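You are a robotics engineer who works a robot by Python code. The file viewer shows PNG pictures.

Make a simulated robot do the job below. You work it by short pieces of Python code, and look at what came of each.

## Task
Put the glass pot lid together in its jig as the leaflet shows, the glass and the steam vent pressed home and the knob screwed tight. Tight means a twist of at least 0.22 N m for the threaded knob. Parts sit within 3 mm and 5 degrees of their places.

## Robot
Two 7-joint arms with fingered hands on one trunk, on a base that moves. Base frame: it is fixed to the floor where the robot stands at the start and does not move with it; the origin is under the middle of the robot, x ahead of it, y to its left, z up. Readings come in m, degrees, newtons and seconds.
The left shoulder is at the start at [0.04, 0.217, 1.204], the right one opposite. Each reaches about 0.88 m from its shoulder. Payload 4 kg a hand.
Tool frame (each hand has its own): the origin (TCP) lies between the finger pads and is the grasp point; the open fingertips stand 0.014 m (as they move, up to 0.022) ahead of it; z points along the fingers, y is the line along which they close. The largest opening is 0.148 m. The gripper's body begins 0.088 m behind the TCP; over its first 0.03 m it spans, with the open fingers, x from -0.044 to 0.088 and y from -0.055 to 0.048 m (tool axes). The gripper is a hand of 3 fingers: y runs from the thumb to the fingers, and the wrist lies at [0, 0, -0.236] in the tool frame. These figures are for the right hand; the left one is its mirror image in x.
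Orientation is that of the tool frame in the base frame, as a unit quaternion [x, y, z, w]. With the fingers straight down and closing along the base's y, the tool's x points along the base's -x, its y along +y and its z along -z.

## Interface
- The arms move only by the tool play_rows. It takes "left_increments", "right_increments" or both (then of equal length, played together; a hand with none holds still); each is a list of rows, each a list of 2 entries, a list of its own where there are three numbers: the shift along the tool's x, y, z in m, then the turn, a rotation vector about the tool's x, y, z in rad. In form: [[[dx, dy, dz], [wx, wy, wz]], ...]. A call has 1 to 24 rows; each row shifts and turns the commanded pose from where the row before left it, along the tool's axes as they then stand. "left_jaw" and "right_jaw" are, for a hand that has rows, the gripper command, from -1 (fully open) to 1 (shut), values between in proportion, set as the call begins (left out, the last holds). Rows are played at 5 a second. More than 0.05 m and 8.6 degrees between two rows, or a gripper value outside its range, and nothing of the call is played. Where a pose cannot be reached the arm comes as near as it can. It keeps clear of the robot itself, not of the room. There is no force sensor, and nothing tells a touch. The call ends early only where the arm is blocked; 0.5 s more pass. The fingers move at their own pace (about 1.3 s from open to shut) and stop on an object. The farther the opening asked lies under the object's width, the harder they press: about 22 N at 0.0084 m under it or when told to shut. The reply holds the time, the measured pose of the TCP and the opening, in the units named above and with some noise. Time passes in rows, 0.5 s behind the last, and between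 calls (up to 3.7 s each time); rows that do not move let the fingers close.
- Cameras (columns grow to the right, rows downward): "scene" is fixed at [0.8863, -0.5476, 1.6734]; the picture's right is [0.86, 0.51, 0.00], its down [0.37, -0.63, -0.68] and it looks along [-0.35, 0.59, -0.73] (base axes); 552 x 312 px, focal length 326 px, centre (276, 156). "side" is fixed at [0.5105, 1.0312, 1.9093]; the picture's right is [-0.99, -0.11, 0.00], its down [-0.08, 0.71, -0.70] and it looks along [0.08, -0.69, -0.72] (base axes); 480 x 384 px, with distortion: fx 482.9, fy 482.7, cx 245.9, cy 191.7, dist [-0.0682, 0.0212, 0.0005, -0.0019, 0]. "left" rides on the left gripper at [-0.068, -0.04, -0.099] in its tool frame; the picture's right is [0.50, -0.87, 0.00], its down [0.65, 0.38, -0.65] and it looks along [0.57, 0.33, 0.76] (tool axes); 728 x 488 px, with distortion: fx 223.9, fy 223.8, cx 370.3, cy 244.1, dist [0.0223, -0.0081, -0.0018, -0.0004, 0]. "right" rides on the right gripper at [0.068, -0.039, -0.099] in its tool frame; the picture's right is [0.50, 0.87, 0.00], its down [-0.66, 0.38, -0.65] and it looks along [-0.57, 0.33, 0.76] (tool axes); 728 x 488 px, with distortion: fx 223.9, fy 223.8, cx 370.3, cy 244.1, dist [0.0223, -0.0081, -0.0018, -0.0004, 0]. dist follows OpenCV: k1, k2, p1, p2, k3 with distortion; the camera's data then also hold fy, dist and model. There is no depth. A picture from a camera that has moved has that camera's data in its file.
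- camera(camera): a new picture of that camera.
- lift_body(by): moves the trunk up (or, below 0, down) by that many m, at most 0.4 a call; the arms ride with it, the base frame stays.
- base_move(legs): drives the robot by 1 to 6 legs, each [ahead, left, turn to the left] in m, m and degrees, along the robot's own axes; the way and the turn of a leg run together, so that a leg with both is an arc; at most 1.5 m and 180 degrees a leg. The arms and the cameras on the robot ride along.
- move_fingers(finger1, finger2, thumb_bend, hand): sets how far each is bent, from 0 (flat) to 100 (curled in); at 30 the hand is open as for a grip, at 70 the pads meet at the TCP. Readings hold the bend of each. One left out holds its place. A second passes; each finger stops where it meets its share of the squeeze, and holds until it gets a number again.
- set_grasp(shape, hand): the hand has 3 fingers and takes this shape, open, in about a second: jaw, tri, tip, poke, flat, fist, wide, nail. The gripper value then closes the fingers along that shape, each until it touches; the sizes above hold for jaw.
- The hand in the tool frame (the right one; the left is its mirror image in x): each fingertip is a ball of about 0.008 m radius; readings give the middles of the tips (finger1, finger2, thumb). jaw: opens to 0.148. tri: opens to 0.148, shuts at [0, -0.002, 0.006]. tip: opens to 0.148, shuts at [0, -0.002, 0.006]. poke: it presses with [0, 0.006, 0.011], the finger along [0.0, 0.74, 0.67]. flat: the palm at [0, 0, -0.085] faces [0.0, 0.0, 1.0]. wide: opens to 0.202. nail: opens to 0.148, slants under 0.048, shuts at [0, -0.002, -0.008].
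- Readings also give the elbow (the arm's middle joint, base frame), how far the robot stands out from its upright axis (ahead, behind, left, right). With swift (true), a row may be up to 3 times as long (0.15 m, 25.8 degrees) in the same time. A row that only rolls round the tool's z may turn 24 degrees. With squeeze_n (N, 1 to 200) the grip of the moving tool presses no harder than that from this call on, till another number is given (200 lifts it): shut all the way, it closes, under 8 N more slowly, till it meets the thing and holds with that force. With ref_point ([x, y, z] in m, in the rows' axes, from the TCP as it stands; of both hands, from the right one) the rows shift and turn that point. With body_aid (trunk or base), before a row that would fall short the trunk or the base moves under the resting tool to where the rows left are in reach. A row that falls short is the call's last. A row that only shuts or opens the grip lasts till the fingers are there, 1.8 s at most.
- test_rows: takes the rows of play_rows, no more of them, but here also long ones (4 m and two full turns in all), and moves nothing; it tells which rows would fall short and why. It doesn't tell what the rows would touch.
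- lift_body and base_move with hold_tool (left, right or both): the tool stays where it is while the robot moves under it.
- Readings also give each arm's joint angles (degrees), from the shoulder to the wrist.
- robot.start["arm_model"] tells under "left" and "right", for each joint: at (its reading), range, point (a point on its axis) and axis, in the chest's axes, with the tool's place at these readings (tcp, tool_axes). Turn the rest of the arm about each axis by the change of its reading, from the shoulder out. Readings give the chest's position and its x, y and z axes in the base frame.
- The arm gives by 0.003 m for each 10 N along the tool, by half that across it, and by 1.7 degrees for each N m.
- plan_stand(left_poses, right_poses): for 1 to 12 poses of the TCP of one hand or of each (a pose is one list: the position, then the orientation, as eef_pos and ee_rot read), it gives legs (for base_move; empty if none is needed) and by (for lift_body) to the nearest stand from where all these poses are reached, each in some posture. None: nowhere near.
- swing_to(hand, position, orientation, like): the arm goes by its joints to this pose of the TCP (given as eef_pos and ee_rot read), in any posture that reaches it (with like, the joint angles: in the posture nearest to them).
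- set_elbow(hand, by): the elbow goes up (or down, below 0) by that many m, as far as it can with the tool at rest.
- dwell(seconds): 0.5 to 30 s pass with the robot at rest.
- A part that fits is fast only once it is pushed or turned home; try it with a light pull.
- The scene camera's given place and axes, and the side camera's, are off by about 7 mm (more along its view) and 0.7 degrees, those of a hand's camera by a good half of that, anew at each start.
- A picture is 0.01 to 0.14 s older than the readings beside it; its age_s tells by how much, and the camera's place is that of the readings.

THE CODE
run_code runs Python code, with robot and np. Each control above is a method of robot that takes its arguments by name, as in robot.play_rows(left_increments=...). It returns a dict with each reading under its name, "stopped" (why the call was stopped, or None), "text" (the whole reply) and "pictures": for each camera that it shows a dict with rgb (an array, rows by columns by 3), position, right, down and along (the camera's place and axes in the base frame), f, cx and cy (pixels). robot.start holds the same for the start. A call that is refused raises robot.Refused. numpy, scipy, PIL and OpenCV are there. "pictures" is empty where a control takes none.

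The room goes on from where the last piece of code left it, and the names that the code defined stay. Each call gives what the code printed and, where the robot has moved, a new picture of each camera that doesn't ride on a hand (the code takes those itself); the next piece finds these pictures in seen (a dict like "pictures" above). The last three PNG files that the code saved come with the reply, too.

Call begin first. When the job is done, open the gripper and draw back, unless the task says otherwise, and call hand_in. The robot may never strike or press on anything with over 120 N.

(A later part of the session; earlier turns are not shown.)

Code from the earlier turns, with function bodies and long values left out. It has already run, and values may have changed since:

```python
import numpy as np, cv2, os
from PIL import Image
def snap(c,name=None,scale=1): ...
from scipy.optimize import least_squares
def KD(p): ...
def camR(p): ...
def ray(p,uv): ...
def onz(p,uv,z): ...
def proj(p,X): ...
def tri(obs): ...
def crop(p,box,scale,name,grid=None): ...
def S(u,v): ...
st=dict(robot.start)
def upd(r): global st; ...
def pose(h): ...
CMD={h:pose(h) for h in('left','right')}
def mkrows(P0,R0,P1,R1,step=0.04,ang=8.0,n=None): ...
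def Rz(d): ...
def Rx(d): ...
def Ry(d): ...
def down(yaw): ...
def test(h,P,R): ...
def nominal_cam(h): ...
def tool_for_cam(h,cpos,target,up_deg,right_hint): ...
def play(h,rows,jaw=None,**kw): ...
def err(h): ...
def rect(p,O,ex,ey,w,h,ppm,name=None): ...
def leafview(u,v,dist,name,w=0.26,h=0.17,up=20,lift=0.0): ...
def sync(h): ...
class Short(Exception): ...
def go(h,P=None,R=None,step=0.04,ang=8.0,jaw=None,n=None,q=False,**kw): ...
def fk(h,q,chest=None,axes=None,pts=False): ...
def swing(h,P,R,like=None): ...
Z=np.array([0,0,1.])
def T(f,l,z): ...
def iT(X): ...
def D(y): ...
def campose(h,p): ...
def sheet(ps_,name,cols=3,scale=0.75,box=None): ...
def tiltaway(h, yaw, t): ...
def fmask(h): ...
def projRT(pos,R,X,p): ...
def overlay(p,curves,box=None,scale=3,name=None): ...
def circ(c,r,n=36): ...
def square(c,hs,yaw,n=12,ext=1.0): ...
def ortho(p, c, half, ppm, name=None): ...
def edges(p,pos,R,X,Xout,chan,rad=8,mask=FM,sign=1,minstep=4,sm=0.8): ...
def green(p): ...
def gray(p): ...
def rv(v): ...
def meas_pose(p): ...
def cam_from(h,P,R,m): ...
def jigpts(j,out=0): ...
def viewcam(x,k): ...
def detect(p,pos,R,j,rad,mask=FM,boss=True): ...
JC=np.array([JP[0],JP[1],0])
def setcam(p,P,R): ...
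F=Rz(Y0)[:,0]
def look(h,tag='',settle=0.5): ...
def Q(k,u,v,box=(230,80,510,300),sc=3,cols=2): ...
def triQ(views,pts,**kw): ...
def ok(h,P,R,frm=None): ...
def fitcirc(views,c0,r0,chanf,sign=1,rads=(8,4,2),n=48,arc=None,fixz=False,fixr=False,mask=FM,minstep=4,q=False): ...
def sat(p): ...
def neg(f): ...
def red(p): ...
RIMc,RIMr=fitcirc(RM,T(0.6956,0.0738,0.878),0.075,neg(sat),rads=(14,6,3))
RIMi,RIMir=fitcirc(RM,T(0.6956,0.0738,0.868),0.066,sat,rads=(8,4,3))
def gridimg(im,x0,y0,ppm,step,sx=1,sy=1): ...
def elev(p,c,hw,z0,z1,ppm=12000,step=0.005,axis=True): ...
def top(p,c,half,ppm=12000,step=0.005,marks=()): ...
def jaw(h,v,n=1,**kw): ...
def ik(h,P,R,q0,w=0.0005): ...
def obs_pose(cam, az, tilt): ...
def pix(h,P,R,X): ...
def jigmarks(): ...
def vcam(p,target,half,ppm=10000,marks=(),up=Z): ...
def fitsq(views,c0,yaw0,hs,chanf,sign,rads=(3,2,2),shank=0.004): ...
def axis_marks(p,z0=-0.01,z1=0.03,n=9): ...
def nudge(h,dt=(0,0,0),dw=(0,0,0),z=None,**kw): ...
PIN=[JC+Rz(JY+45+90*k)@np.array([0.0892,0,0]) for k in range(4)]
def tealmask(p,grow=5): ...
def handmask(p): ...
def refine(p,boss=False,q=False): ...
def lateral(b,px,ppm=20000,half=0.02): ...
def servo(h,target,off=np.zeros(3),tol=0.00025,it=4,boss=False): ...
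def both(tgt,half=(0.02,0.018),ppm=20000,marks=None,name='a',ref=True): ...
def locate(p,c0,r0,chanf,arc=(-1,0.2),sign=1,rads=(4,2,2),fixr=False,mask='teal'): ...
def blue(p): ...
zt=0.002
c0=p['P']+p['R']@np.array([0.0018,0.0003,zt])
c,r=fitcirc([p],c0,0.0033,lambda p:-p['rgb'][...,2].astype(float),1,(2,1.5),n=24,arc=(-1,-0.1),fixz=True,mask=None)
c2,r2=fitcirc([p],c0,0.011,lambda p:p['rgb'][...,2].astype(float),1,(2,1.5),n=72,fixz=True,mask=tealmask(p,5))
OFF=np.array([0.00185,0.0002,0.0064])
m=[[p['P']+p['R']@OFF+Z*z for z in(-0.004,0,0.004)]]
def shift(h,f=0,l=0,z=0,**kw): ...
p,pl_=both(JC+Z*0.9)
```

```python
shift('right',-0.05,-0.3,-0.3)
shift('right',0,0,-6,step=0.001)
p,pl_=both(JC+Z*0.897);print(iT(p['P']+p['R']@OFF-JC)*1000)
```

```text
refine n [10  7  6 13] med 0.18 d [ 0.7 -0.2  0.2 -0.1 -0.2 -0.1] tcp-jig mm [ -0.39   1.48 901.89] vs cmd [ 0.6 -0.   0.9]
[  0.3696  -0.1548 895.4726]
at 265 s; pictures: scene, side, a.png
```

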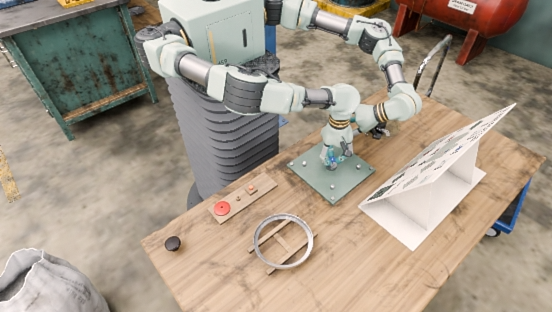

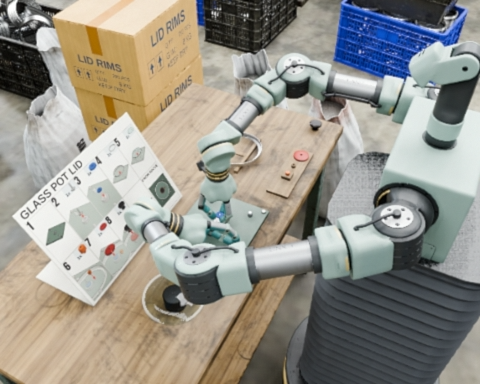

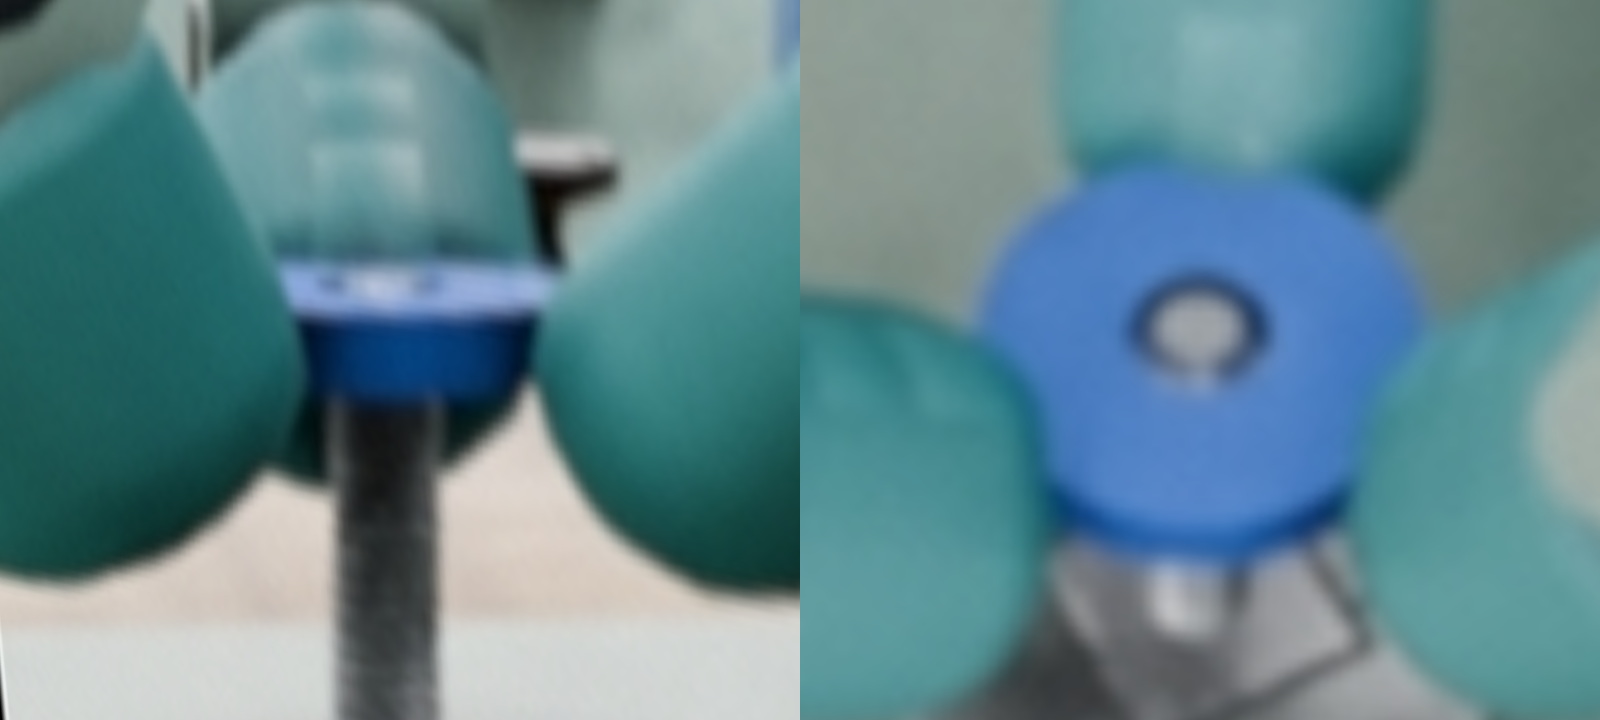

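```python
shift('right',-0.1,0,-12.5,step=0.0015)
a=look('left')
jaw('right',0.45);upd(robot.dwell(seconds=0.5))
nudge('right',z=0.93,step=0.008)
p,pl_=both(JC+Z*0.885,half=(0.02,0.025),ppm=16000)
Image.fromarray(vcam(a,JC+Z*0.88,(0.025,0.018),16000)).save('b.png')
```

```text
right at [0.6863 0.1536 0.9305] err mm [-0.2 -0.3  0.5] deg [ 0.4 -0.2  0.2] open 0.0418 t 270.7
refine n [10 11  6 13] med 0.26 d [ 0.3  0.1 -0.3 -0.1 -0.6  0.2] tcp-jig mm [ -0.79   1.53 930.56] vs cmd [0.3 0.  0.6]
at 271 s; pictures: scene, side, a.png, b.png
```

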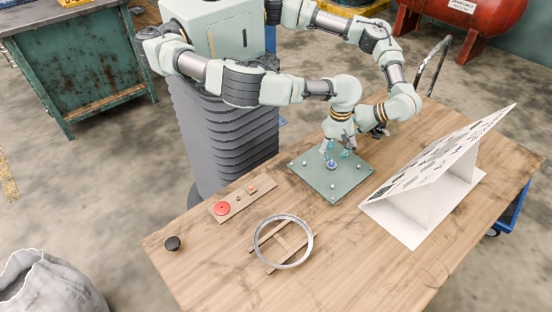

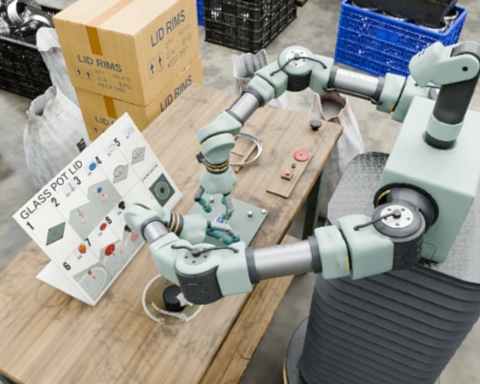

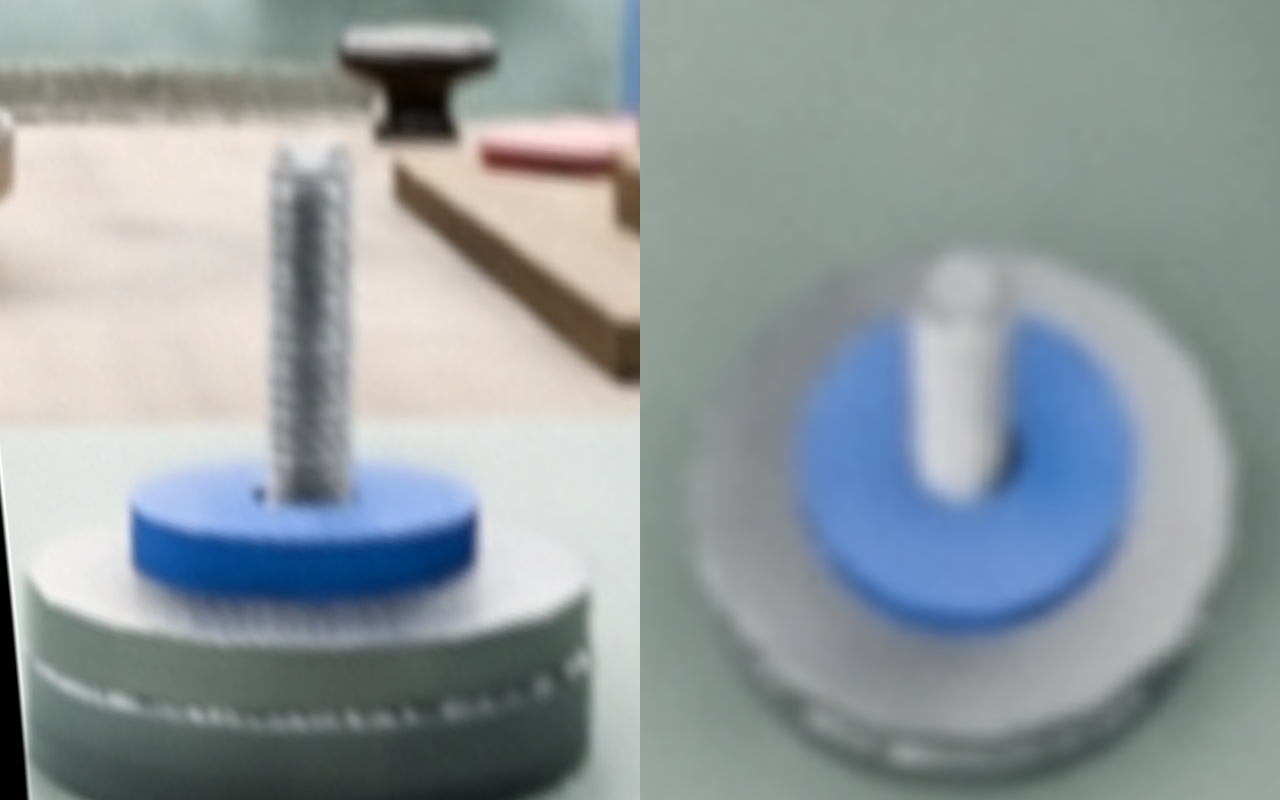

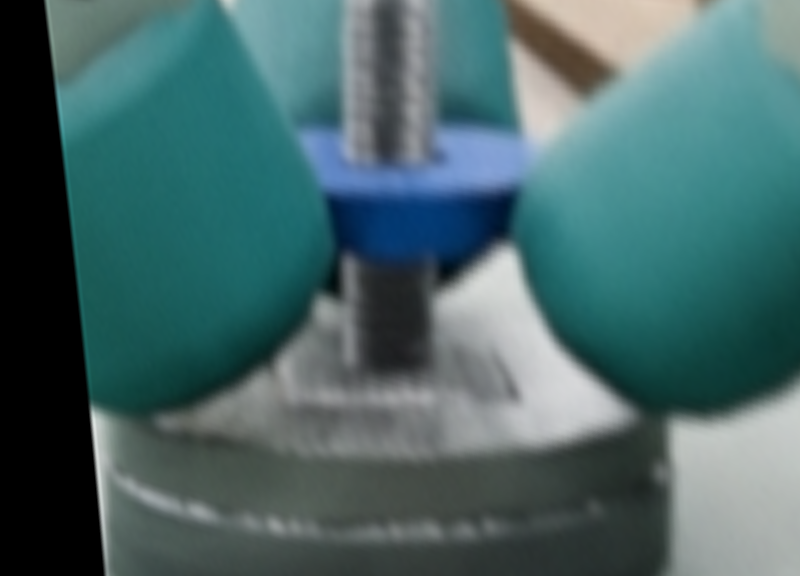

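```python
nudge('right',z=0.96,q=True)
go('right',[RIMc[0],RIMc[1],0.96],D(120))
r=upd(robot.set_grasp(shape='wide',hand='right'));print(r['right_opening'],r['right_fingertips'])
ims=[]
for v in(-1,-0.8,-0.7,-0.6,-0.5):
    r=jaw('right',v);r=upd(robot.dwell(seconds=1));t=np.array(r['right_fingertips']);print(v,r['right_opening'],r['right_bend'],np.linalg.norm(t[:,:2],axis=1),t[:,2],r['clock'])
    if v in(-1,-0.6): ims.append(snap('scene')['rgb'][130:280,220:350]);
sheet(ims,'a',2,5)
```

```text
right at [ 0.6801 -0.1633  0.9605] err mm [-1.6  0.5  0.5] deg [ 0.4 -0.2  0.2] open 0.0418 t 274.8
0.1724 [[0.0931, 0.0548, -0.0105], [-0.0944, 0.0542, -0.0101], [-0.0005, -0.1064, -0.0099]]
-1 0.2022 [4.0, 5.0, 0.0] [0.1103 0.1095 0.1094] [-0.0118 -0.011  -0.0126] 277.2
-0.8 0.1821 [15.0, 16.0, 11.0] [0.099 0.098 0.098] [-0.0046 -0.0045 -0.0052] 279.8
-0.7 0.1707 [20.0, 20.0, 14.0] [0.0934 0.0933 0.0933] [-0.0012 -0.0011 -0.0008] 281.8
-0.6 0.1617 [25.0, 25.0, 22.0] [0.0873 0.0876 0.0881] [0.0015 0.0025 0.0022] 284.2
-0.5 0.1483 [28.0, 29.0, 29.0] [0.0832 0.0838 0.0838] [0.0066 0.0042 0.0046] 286.3
at 286 s; pictures: scene, side, a.png
```

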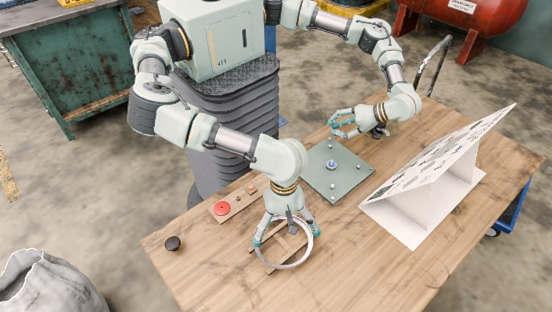

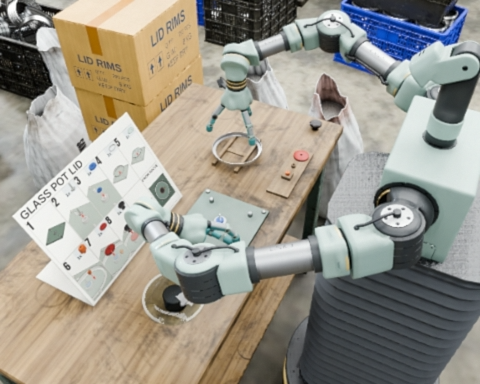

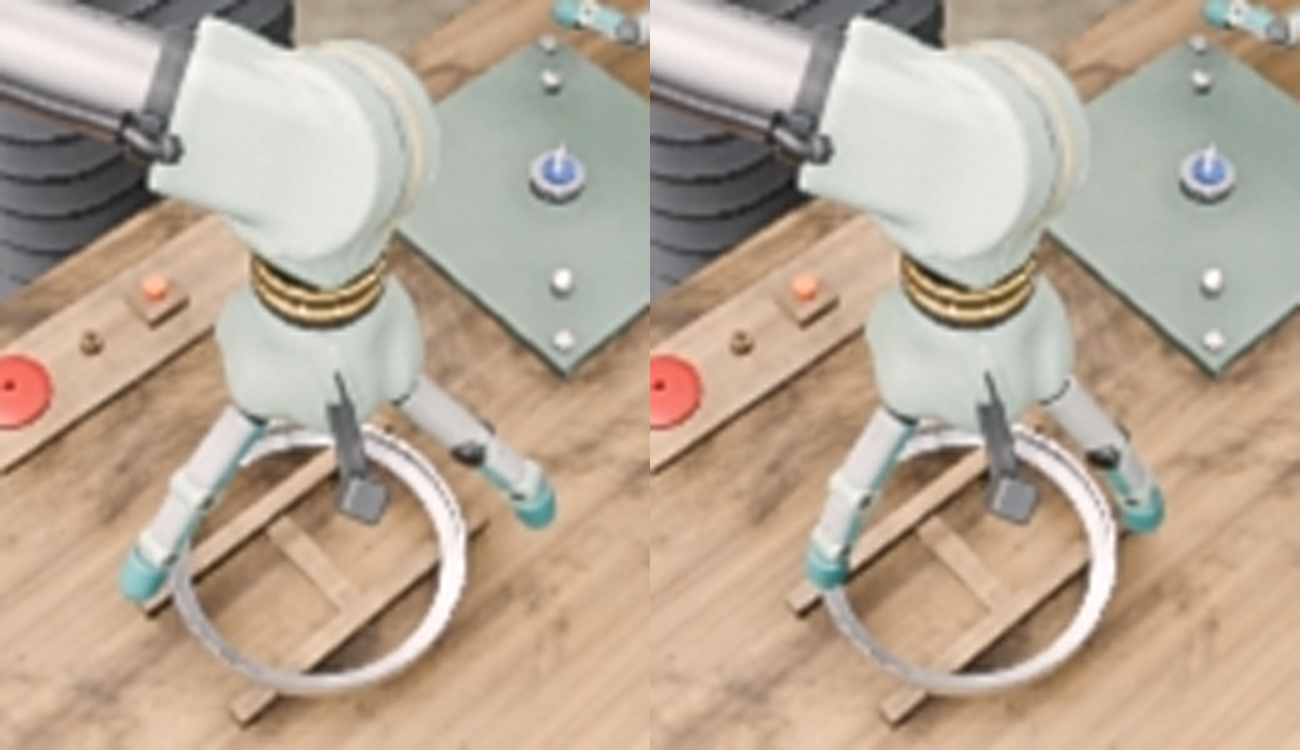

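```python
jaw('right',-0.85);upd(robot.dwell(seconds=0.5))
go('right',[RIMc[0],RIMc[1],0.90],step=0.015)
p=look('right');c,t=locate(p,RIMi,0.0696,sat,arc=(-1,1),mask=handmask(p))
nudge('right',dt=(t[0],t[1],0),z=0.874,step=0.006)
p=look('right');c,t=locate(p,RIMi,0.0696,sat,arc=(-1,1),mask=handmask(p));print(st['right_fingertips'])
pl_=look('left',settle=0)
Image.fromarray(p['rgb']).resize((1456,976),Image.BICUBIC).save('r.png')
Image.fromarray(vcam(pl_,RIMc+Z*0.02,(0.13,0.06),5000)).save('b.png')
```

```text
right at [ 0.6803 -0.1617  0.8997] err mm [-1.4  2.1 -0.3] deg [ 0.5 -0.1  0.2] open 0.1851 t 289.0
Traceback (most recent call last):
  File "code55", line 4, in <module>
    p=look('right');c,t=locate(p,RIMi,0.0696,sat,arc=(-1,1),mask=handmask(p))
                        ~~~~~~^^^^^^^^^^^^^^^^^^^^^^^^^^^^^^^^^^^^^^^^^^^^^^^
  File "code45", line 7, in locate
    m=tealmask(p,7) if mask=='teal' else mask
                       ^^^^^^^^^^^^
ValueError: The truth value of an array with more than one element is ambiguous. Use a.any() or a.all()
at 289 s; pictures: scene, side
```

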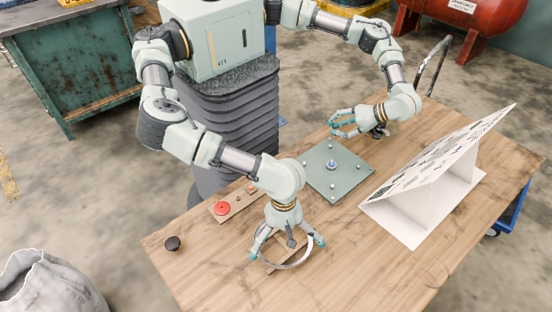

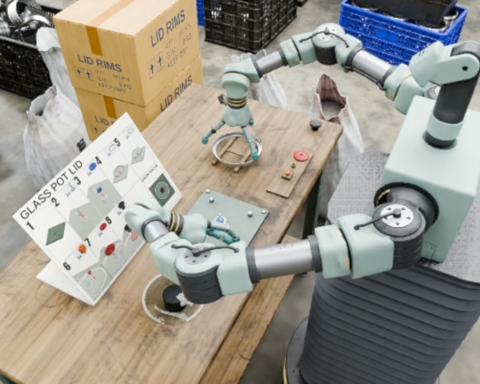

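```python
def locate(p,c0,r0,chanf,arc=(-1,0.2),sign=1,rads=(4,2,2),fixr=False,mask=None,fixz=True,minstep=4):
    c,r=fitcirc([p],c0,r0,chanf,sign,rads,arc=arc,fixz=fixz,fixr=fixr,mask=mask,minstep=minstep)
    t=p['R'].T@(c-p['P'])*1000;print('in tool frame mm',t.round(2));return c,t
p=look('right');c,t=locate(p,RIMi,0.0696,sat,arc=(-1,1),mask=handmask(p))
assert np.abs(t[:2]).max()<4
nudge('right',dt=(t[0],t[1],0),z=0.874,step=0.006)
p=look('right');c,t=locate(p,RIMi,0.0696,sat,arc=(-1,1),mask=handmask(p));print(st['right_fingertips'])
pl_=look('left',settle=0)
Image.fromarray(p['rgb']).resize((1456,976),Image.BICUBIC).save('r.png')
Image.fromarray(vcam(pl_,RIMc+Z*0.02,(0.13,0.06),5000)).save('b.png')
```

```text
c [0.6959 0.074  0.864 ] r 0.0703 n 50 med 0.33
in tool frame mm [ 1.02  0.39 34.88]
right at [ 0.6811 -0.1644  0.873 ] err mm [-0.4  0.5 -1. ] deg [ 0.6 -0.2  0.2] open 0.1851 t 291.3
c [0.6967 0.0739 0.864 ] r 0.0706 n 48 med 0.33
in tool frame mm [-0.79  0.07  8.95]
[[0.0884, 0.0498, -0.0069], [-0.0875, 0.0504, -0.0065], [0.0, -0.101, -0.0064]]
at 292 s; pictures: scene, side, r.png, b.png
```

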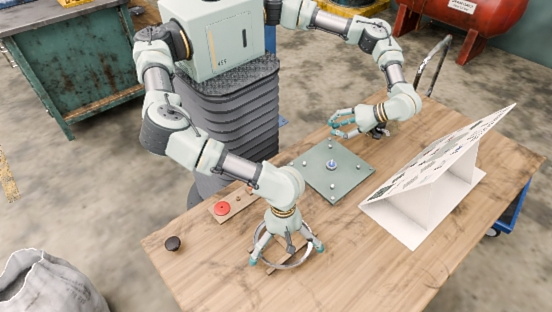

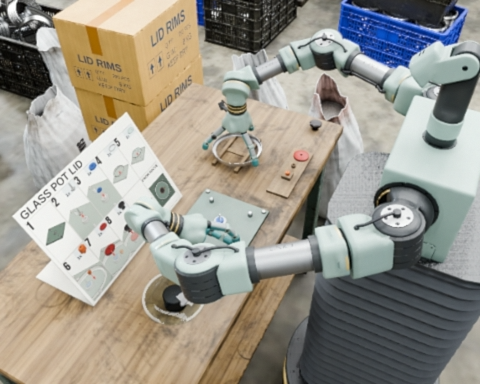

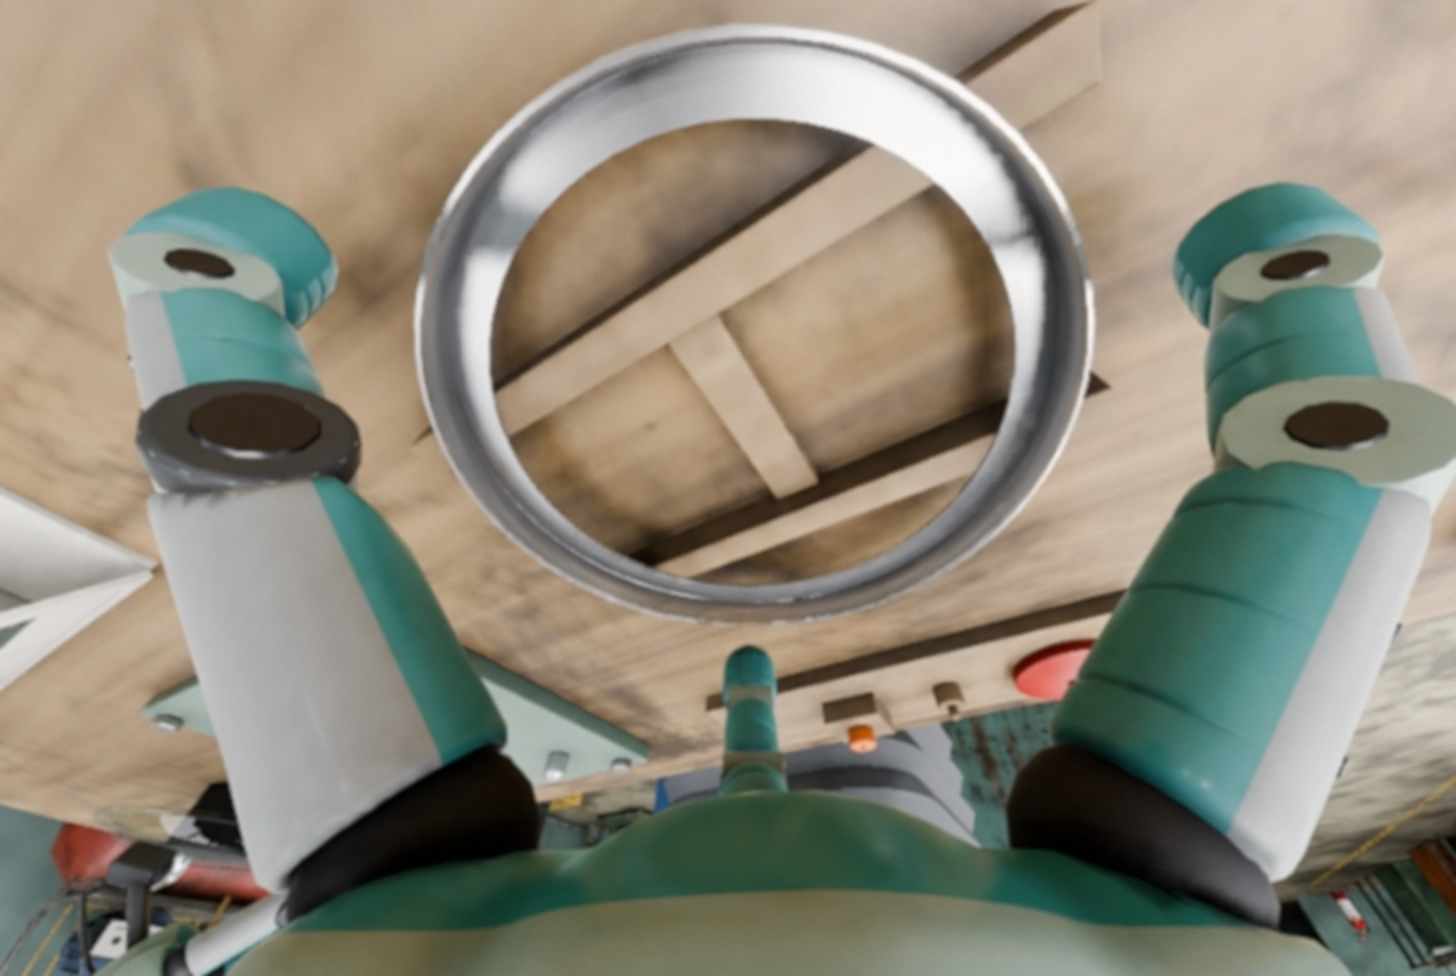

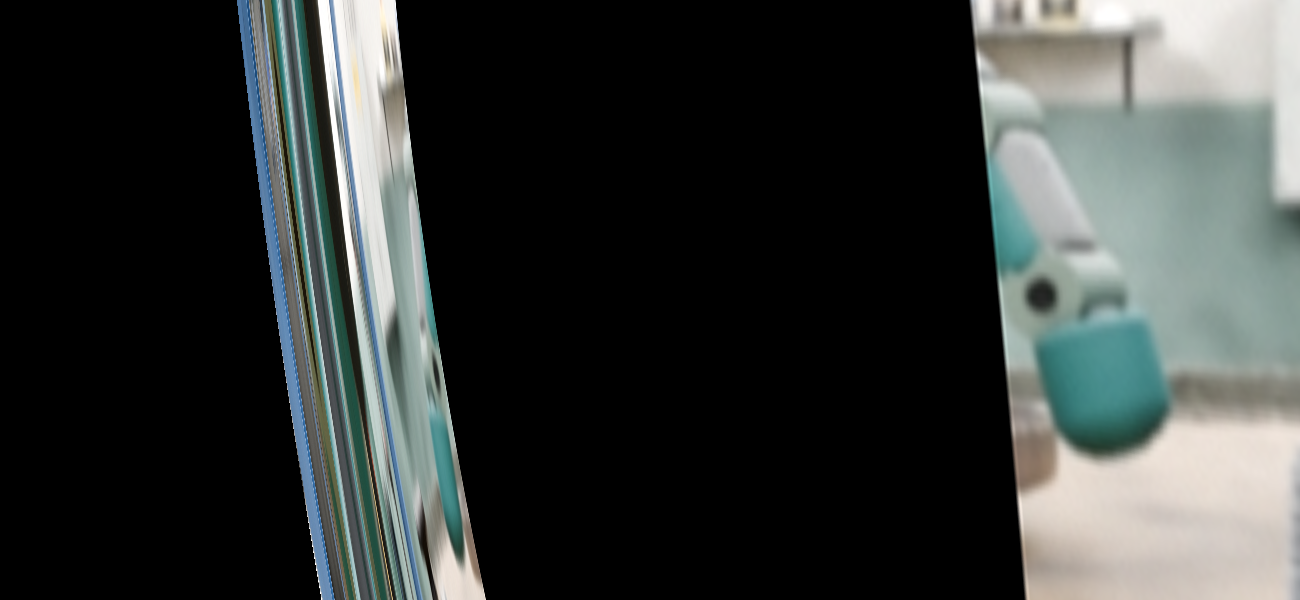

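```python
nudge('right',dt=(-0.5,0,0),q=True)
jaw('right',0.0,squeeze_n=10);upd(robot.dwell(seconds=1));print(st['right_fingertips'],st['right_opening'])
a=look('left')
p0=look('right',settle=0)
nudge('right',dw=(0,0,12),step=0.003)
p=look('right');print(st['right_fingertips'],st['right_opening'])
pl_=look('left',settle=0)
sheet([p0,p],'r',2,1.1)
sheet([vcam(b,RIMc+Z*0.01-0.08*F,(0.04,0.04),7000) for b in(a,pl_)],'b',2,1)
```

```text
[[0.0761, 0.0433, 0.003], [-0.0765, 0.0434, 0.0023], [-0.0002, -0.0885, 0.0021]] 0.1614
right at [ 0.6821 -0.1633  0.8835] err mm [ 0.7  1.1 -2.5] deg [ 0.6 -0.2  0.2] open 0.1595 t 296.2
[[0.0761, 0.0433, 0.003], [-0.0765, 0.0434, 0.0023], [0.0007, -0.0873, 0.002]] 0.1595
at 297 s; pictures: scene, side, r.png, b.png
```

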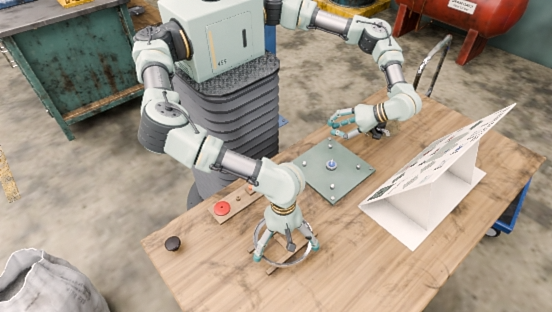

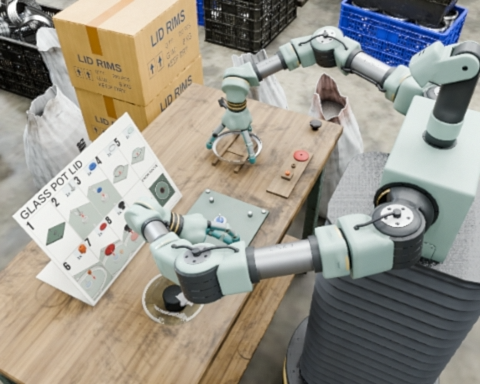

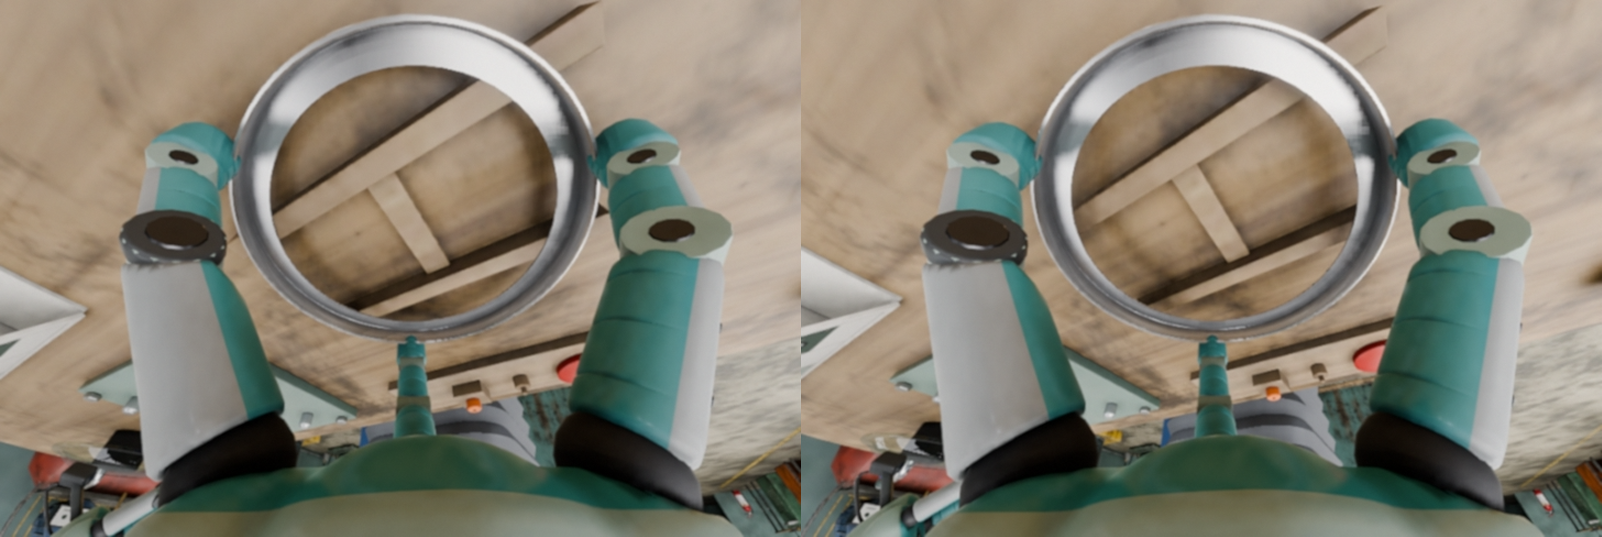

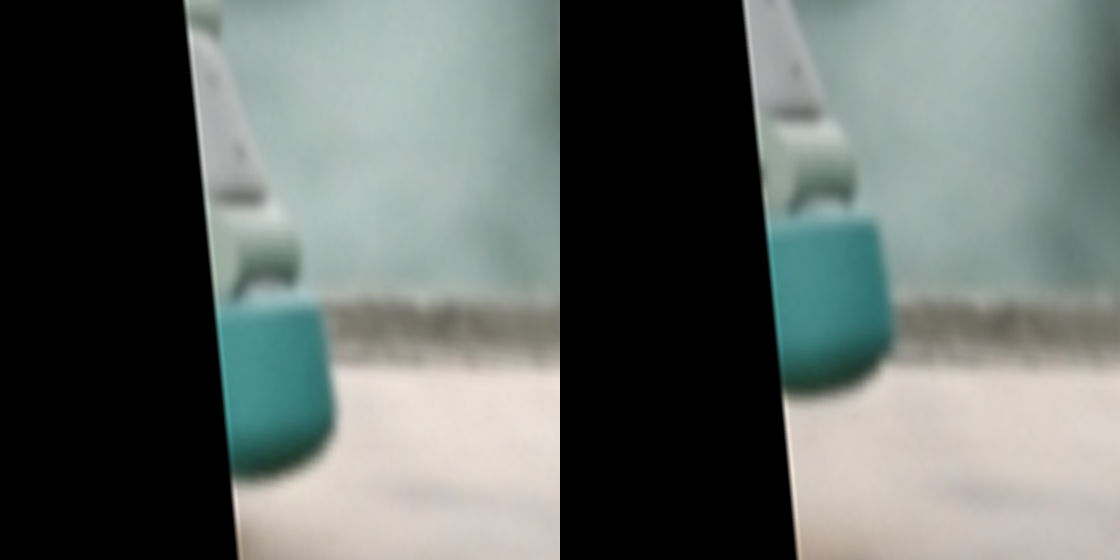

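```python
OBS2=obs_pose((0.60,0.60,0.945),-138,52)
print(iT(OBS2[0]),pix('left',*OBS2,[JC+Z*0.87,JC+Z*0.87+0.09*F,JC+Z*0.87-0.09*F]))
shift('left',0,0,30)
go('left',*OBS2,step=0.02)
nudge('right',z=0.935,step=0.012)
go('right',JC+Z*0.935,step=0.025)
go('right',JC+Z*0.897,step=0.008)
p=look('right');refine(p)
def fit_held(p,t0,r,chanf,sign=1,rads=(5,3,2),mask=None,n=90,minstep=4,arc=None):
    """circle of known radius in the tool frame: x,y,z,tilt x,tilt y"""
    v=np.r_[t0,0,0];ch=chanf(p)
    def pts(v,dr=0): return p['P']+(v[:3]+circ(np.zeros(3),r+dr,n)@rv([v[3],v[4],0]).T)@p['R'].T
    for rad in rads:
        e=edges(p,p['position'],camR(p),pts(v),pts(v,1e-3),ch,rad,mask,sign,minstep)
        I=np.array([a[0] for a in e]);U=np.array([a[1] for a in e]);N=np.array([a[2] for a in e])
        s=least_squares(lambda v:np.r_[((proj(p,pts(v)[I])-U)*N).sum(1),v[3:]*5],v,loss='cauchy',f_scale=0.5,x_scale=1e-3);v=s.x
    print('held centre mm',(v[:3]*1000).round(2),'tilt deg',np.degrees(v[3:]).round(2),'n',len(I),'med',np.median(abs(s.fun)).round(2));return v,pts(v)
v,X=fit_held(p,[0,0,0.009],0.070,gray,sign=0,mask=handmask(p))
v0,X0=fit_held(p0,[0,0,0.009],0.070,sat,mask=handmask(p0))
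overlay(p,[X]+[circ(c+Z*0.8765,0.0044,12) for c in PIN],None,2,'r')
pl_=look('left',settle=0)
Image.fromarray(vcam(pl_,JC+Z*0.88,(0.12,0.06),6000)).save('b.png')
```

```text
[0.5088 0.5186 0.9476] [[621. 119.]
 [761. 103.]
 [480. 155.]]
left at [0.653  0.3183 0.9471] err mm [ 0.4 -0.9 -0.5] deg [-0.3  0.1 -0. ] open 0.0146 t 298.5
right at [ 0.6817 -0.1645  0.9337] err mm [ 0.3 -0.1 -1.3] deg [ 0.6 -0.2  0.2] open 0.1588 t 299.9
right at [0.6858 0.1534 0.9356] err mm [-1.2  1.3  0.6] deg [ 0.4 -0.2  0.2] open 0.1598 t 303.5
right at [0.6868 0.1544 0.8988] err mm [-0.2  2.3  1.8] deg [ 0.4 -0.2  0.2] open 0.1597 t 305.0
refine n [9 0 7 4] med 0.28 d [ 0.7 -0.4 -0.2 -0.2 -0.5 -0.2] tcp-jig mm [  0.24   1.26 898.1 ] vs cmd [0.2 1.3 1.1]
held centre mm [-0.26  0.59  8.52] tilt deg [-0.64  0.42] n 70 med 0.18
held centre mm [-0.49 -0.43  8.94] tilt deg [-0.79  0.66] n 77 med 0.23
at 305 s; pictures: scene, side, r.png, b.png
```

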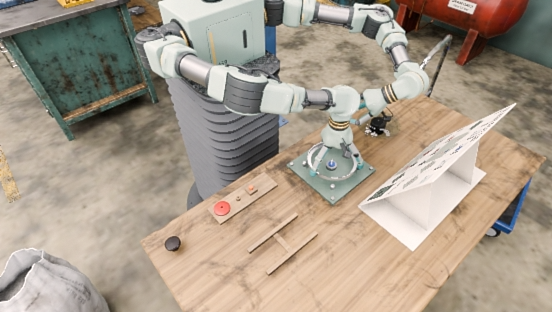

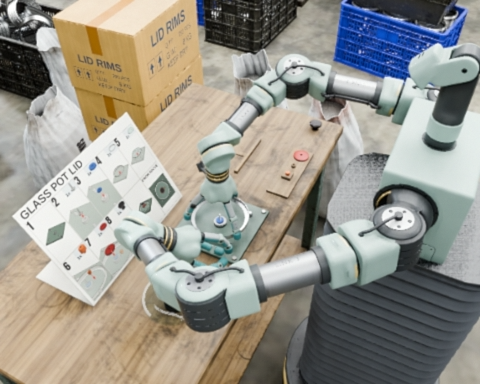

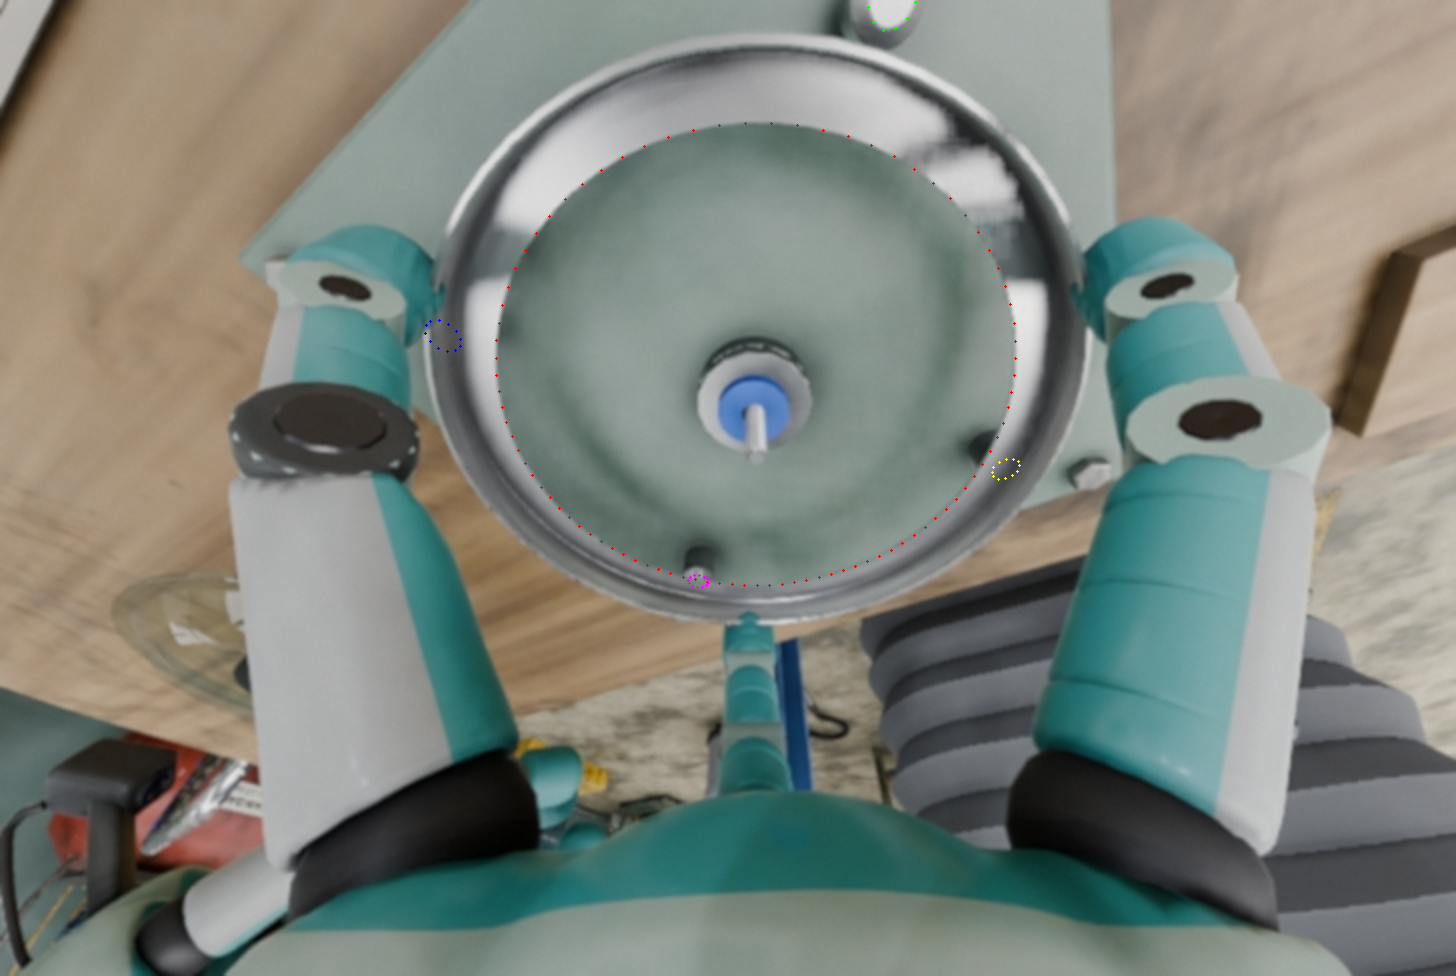

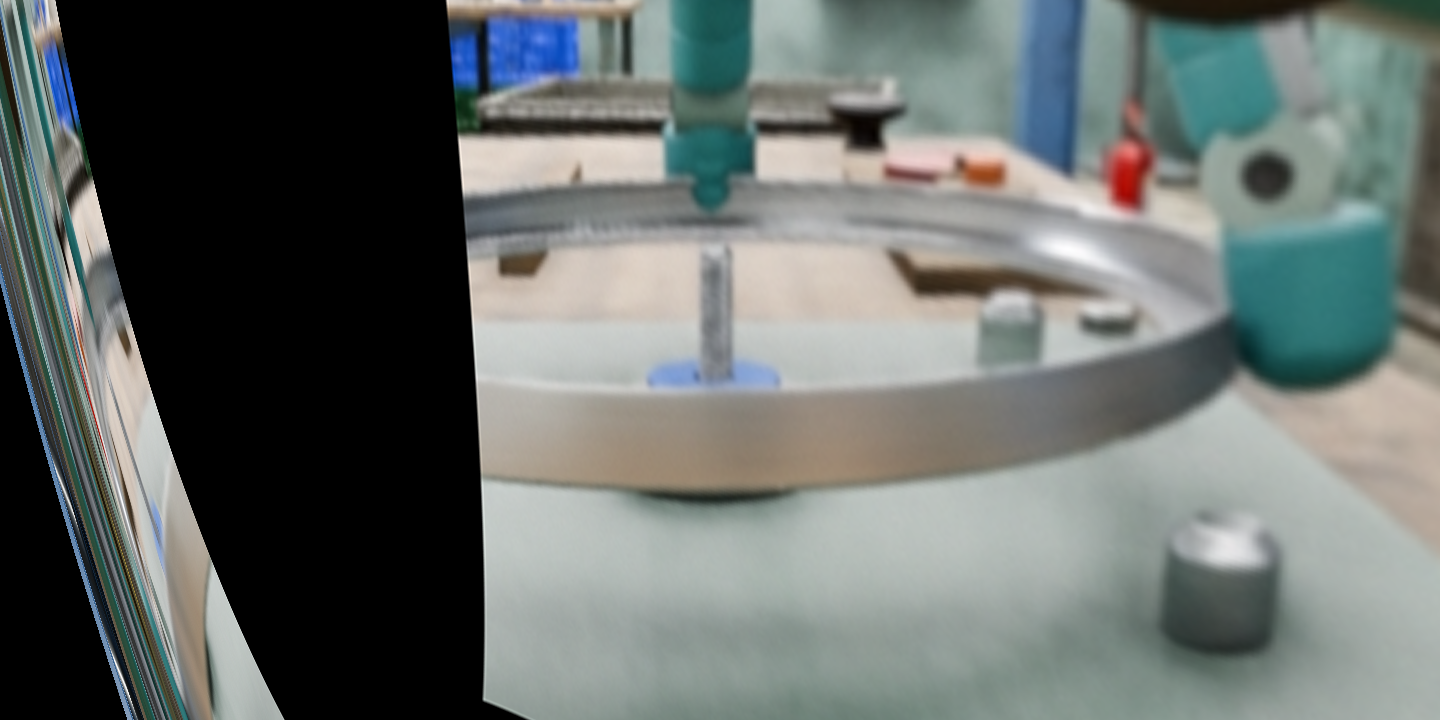

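```python
OFF=v[:3].copy()
p=servo('right',JC+Z*0.881,OFF,tol=0.0004,it=3)
shift('right',0,0,-9,step=0.0015)
p=look('right');refine(p);v,X=fit_held(p,OFF,0.070,gray,sign=0,mask=handmask(p));print(iT(X.mean(0)-JC)*1000)
shift('right',0,0,-7.5,step=0.0015)
p=look('right');refine(p);v,X=fit_held(p,OFF,0.070,gray,sign=0,mask=handmask(p));print(iT(X.mean(0)-JC)*1000)
overlay(p,[X]+[circ(c+Z*0.8765,0.0044,12) for c in PIN],None,2,'r')
pl_=look('left',settle=0)
Image.fromarray(vcam(pl_,JC+Z*0.87-0.04*F,(0.08,0.05),8000)).save('b.png')
```

```text
servo err mm [ 0.44 -1.29 -9.09]
  servo err mm [-0.04  0.03  0.13]
refine n [9 0 0 4] med 0.11 d [ 0.3  0.   0.   0.1 -0.1 -0.3] tcp-jig mm [  0.42   0.25 881.05] vs cmd [0.  1.4 1.2]
held centre mm [0.04 0.85 8.79] tilt deg [-0.8  0.9] n 44 med 0.06
[ -0.2848  -0.1395 872.2521]
refine n [9 0 6 4] med 0.2 d [ 0.6 -0.2 -0.5 -0.1 -0.5 -0.1] tcp-jig mm [  1.19   0.16 872.79] vs cmd [0.8 1.3 0.5]
held centre mm [0.12 0.9  8.37] tilt deg [-0.62  0.51] n 77 med 0.07
[  0.4639  -0.3238 864.4198]
at 311 s; pictures: scene, side, r.png, b.png
```

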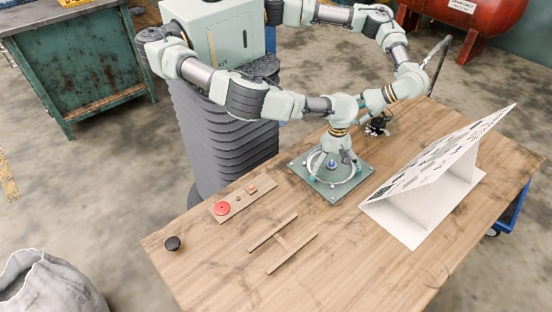

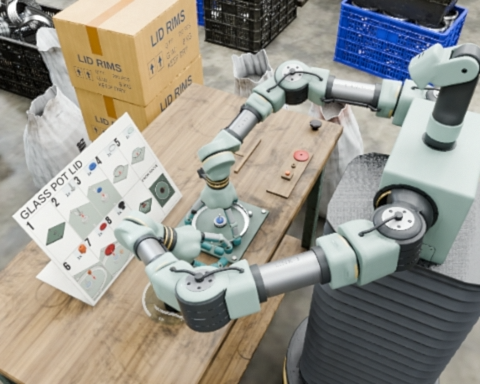

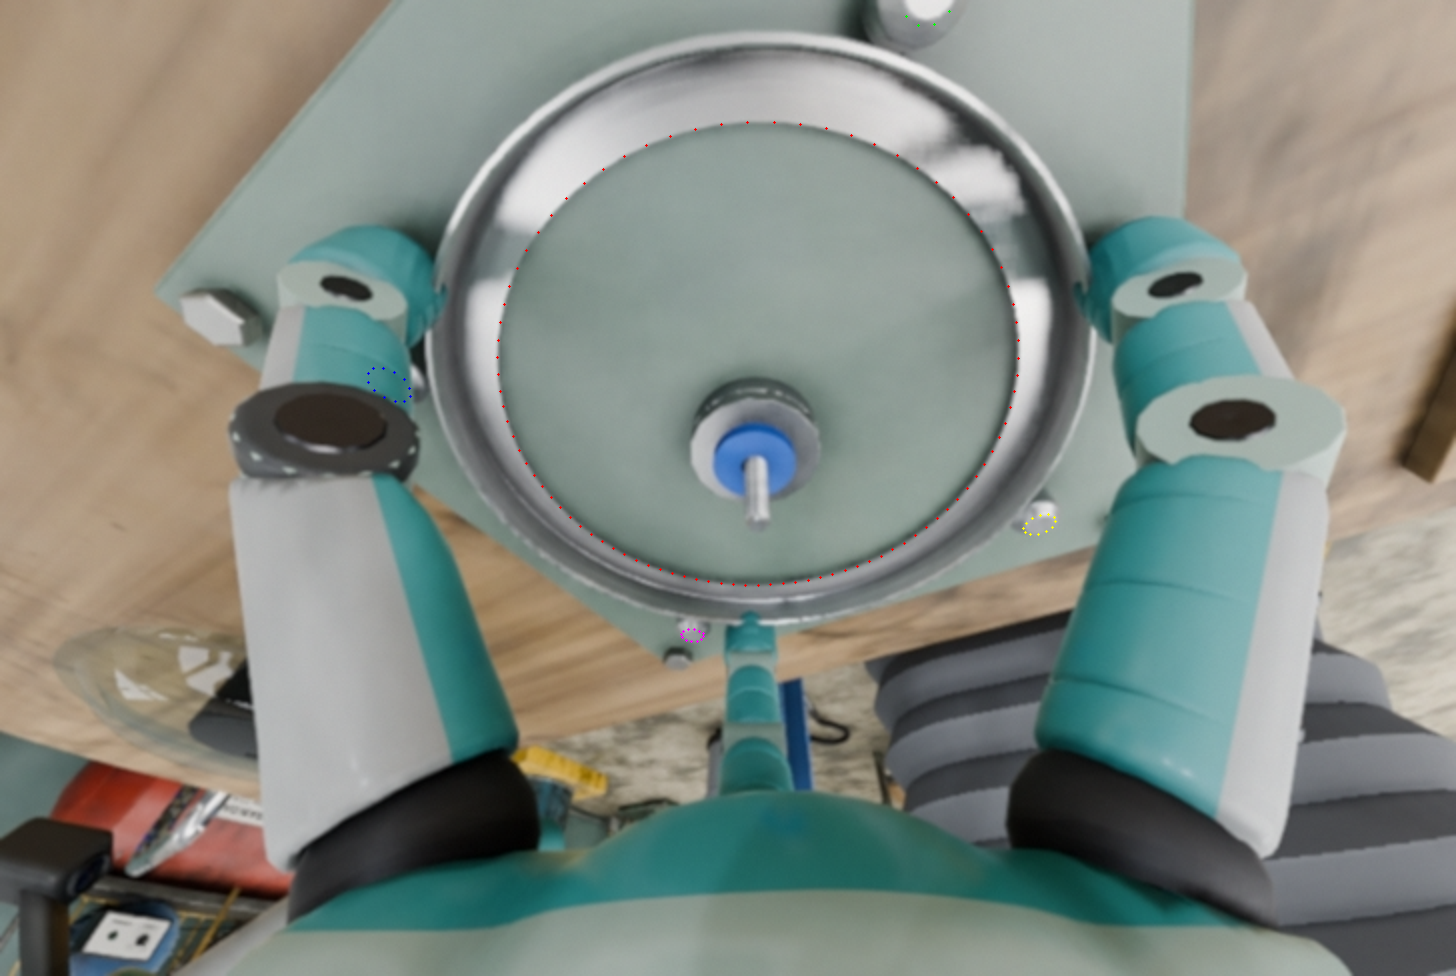

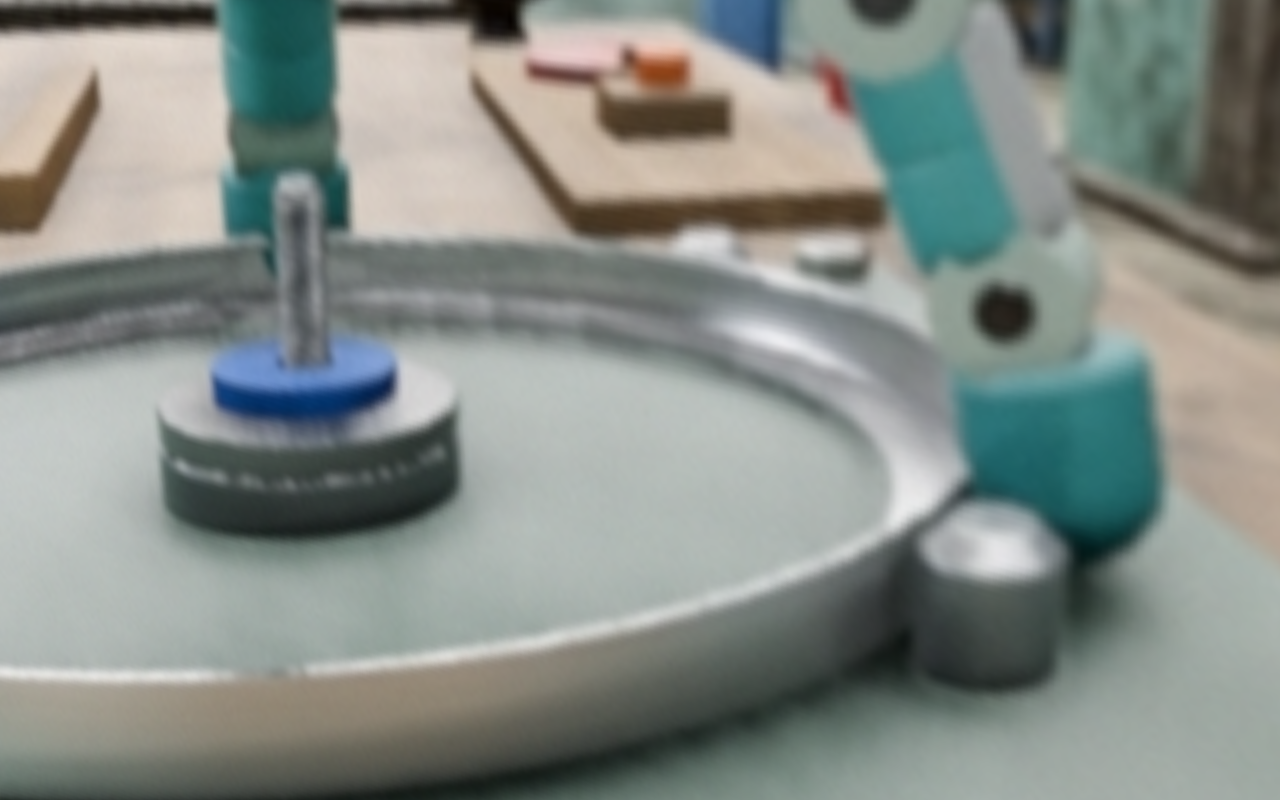

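```python
shift('right',-0.3,0.2,-1.3,step=0.0007)
jaw('right',-0.85);upd(robot.dwell(seconds=0.7));print(st['right_fingertips'])
nudge('right',z=0.93,step=0.008)
p=look('right');refine(p)
c,r=fitcirc([p],JC+Z*0.862,0.070,gray,0,(4,2,2),n=90,mask=handmask(p),fixr=True);print(iT(c-JC)*1000)
c2,r2=fitcirc([p],JC+Z*0.874,0.0805,gray,1,(3,2,2),n=90,mask=handmask(p),fixr=True);print(iT(c2-JC)*1000)
overlay(p,[circ(c,r,90),circ(c2,r2,90)],(130,0,600,330),3,'r')
pl_=look('left',settle=0)
Image.fromarray(vcam(pl_,JC+Z*0.87-0.04*F,(0.08,0.05),8000)).save('b.png')
```

```text
[[0.0881, 0.0506, -0.0074], [-0.0886, 0.0511, -0.0055], [-0.0003, -0.1011, -0.0067]]
right at [0.6866 0.1519 0.9316] err mm [-0.2  0.7  1.6] deg [ 0.4 -0.2  0.2] open 0.1863 t 316.0
refine n [ 9 20 21 14] med 0.32 d [-0.2  0.5 -0.4  1.   0.5  0.4] tcp-jig mm [  0.28  -0.42 931.13] vs cmd [0.2 0.5 1.1]
c [0.5965 0.3724 0.8635] r 0.07 n 90 med 0.12
[ -0.4841  -0.1883 863.4733]
c [0.5967 0.3723 0.8759] r 0.0805 n 85 med 0.1
[ -0.2666  -0.3219 875.9106]
at 316 s; pictures: scene, side, r.png, b.png
```

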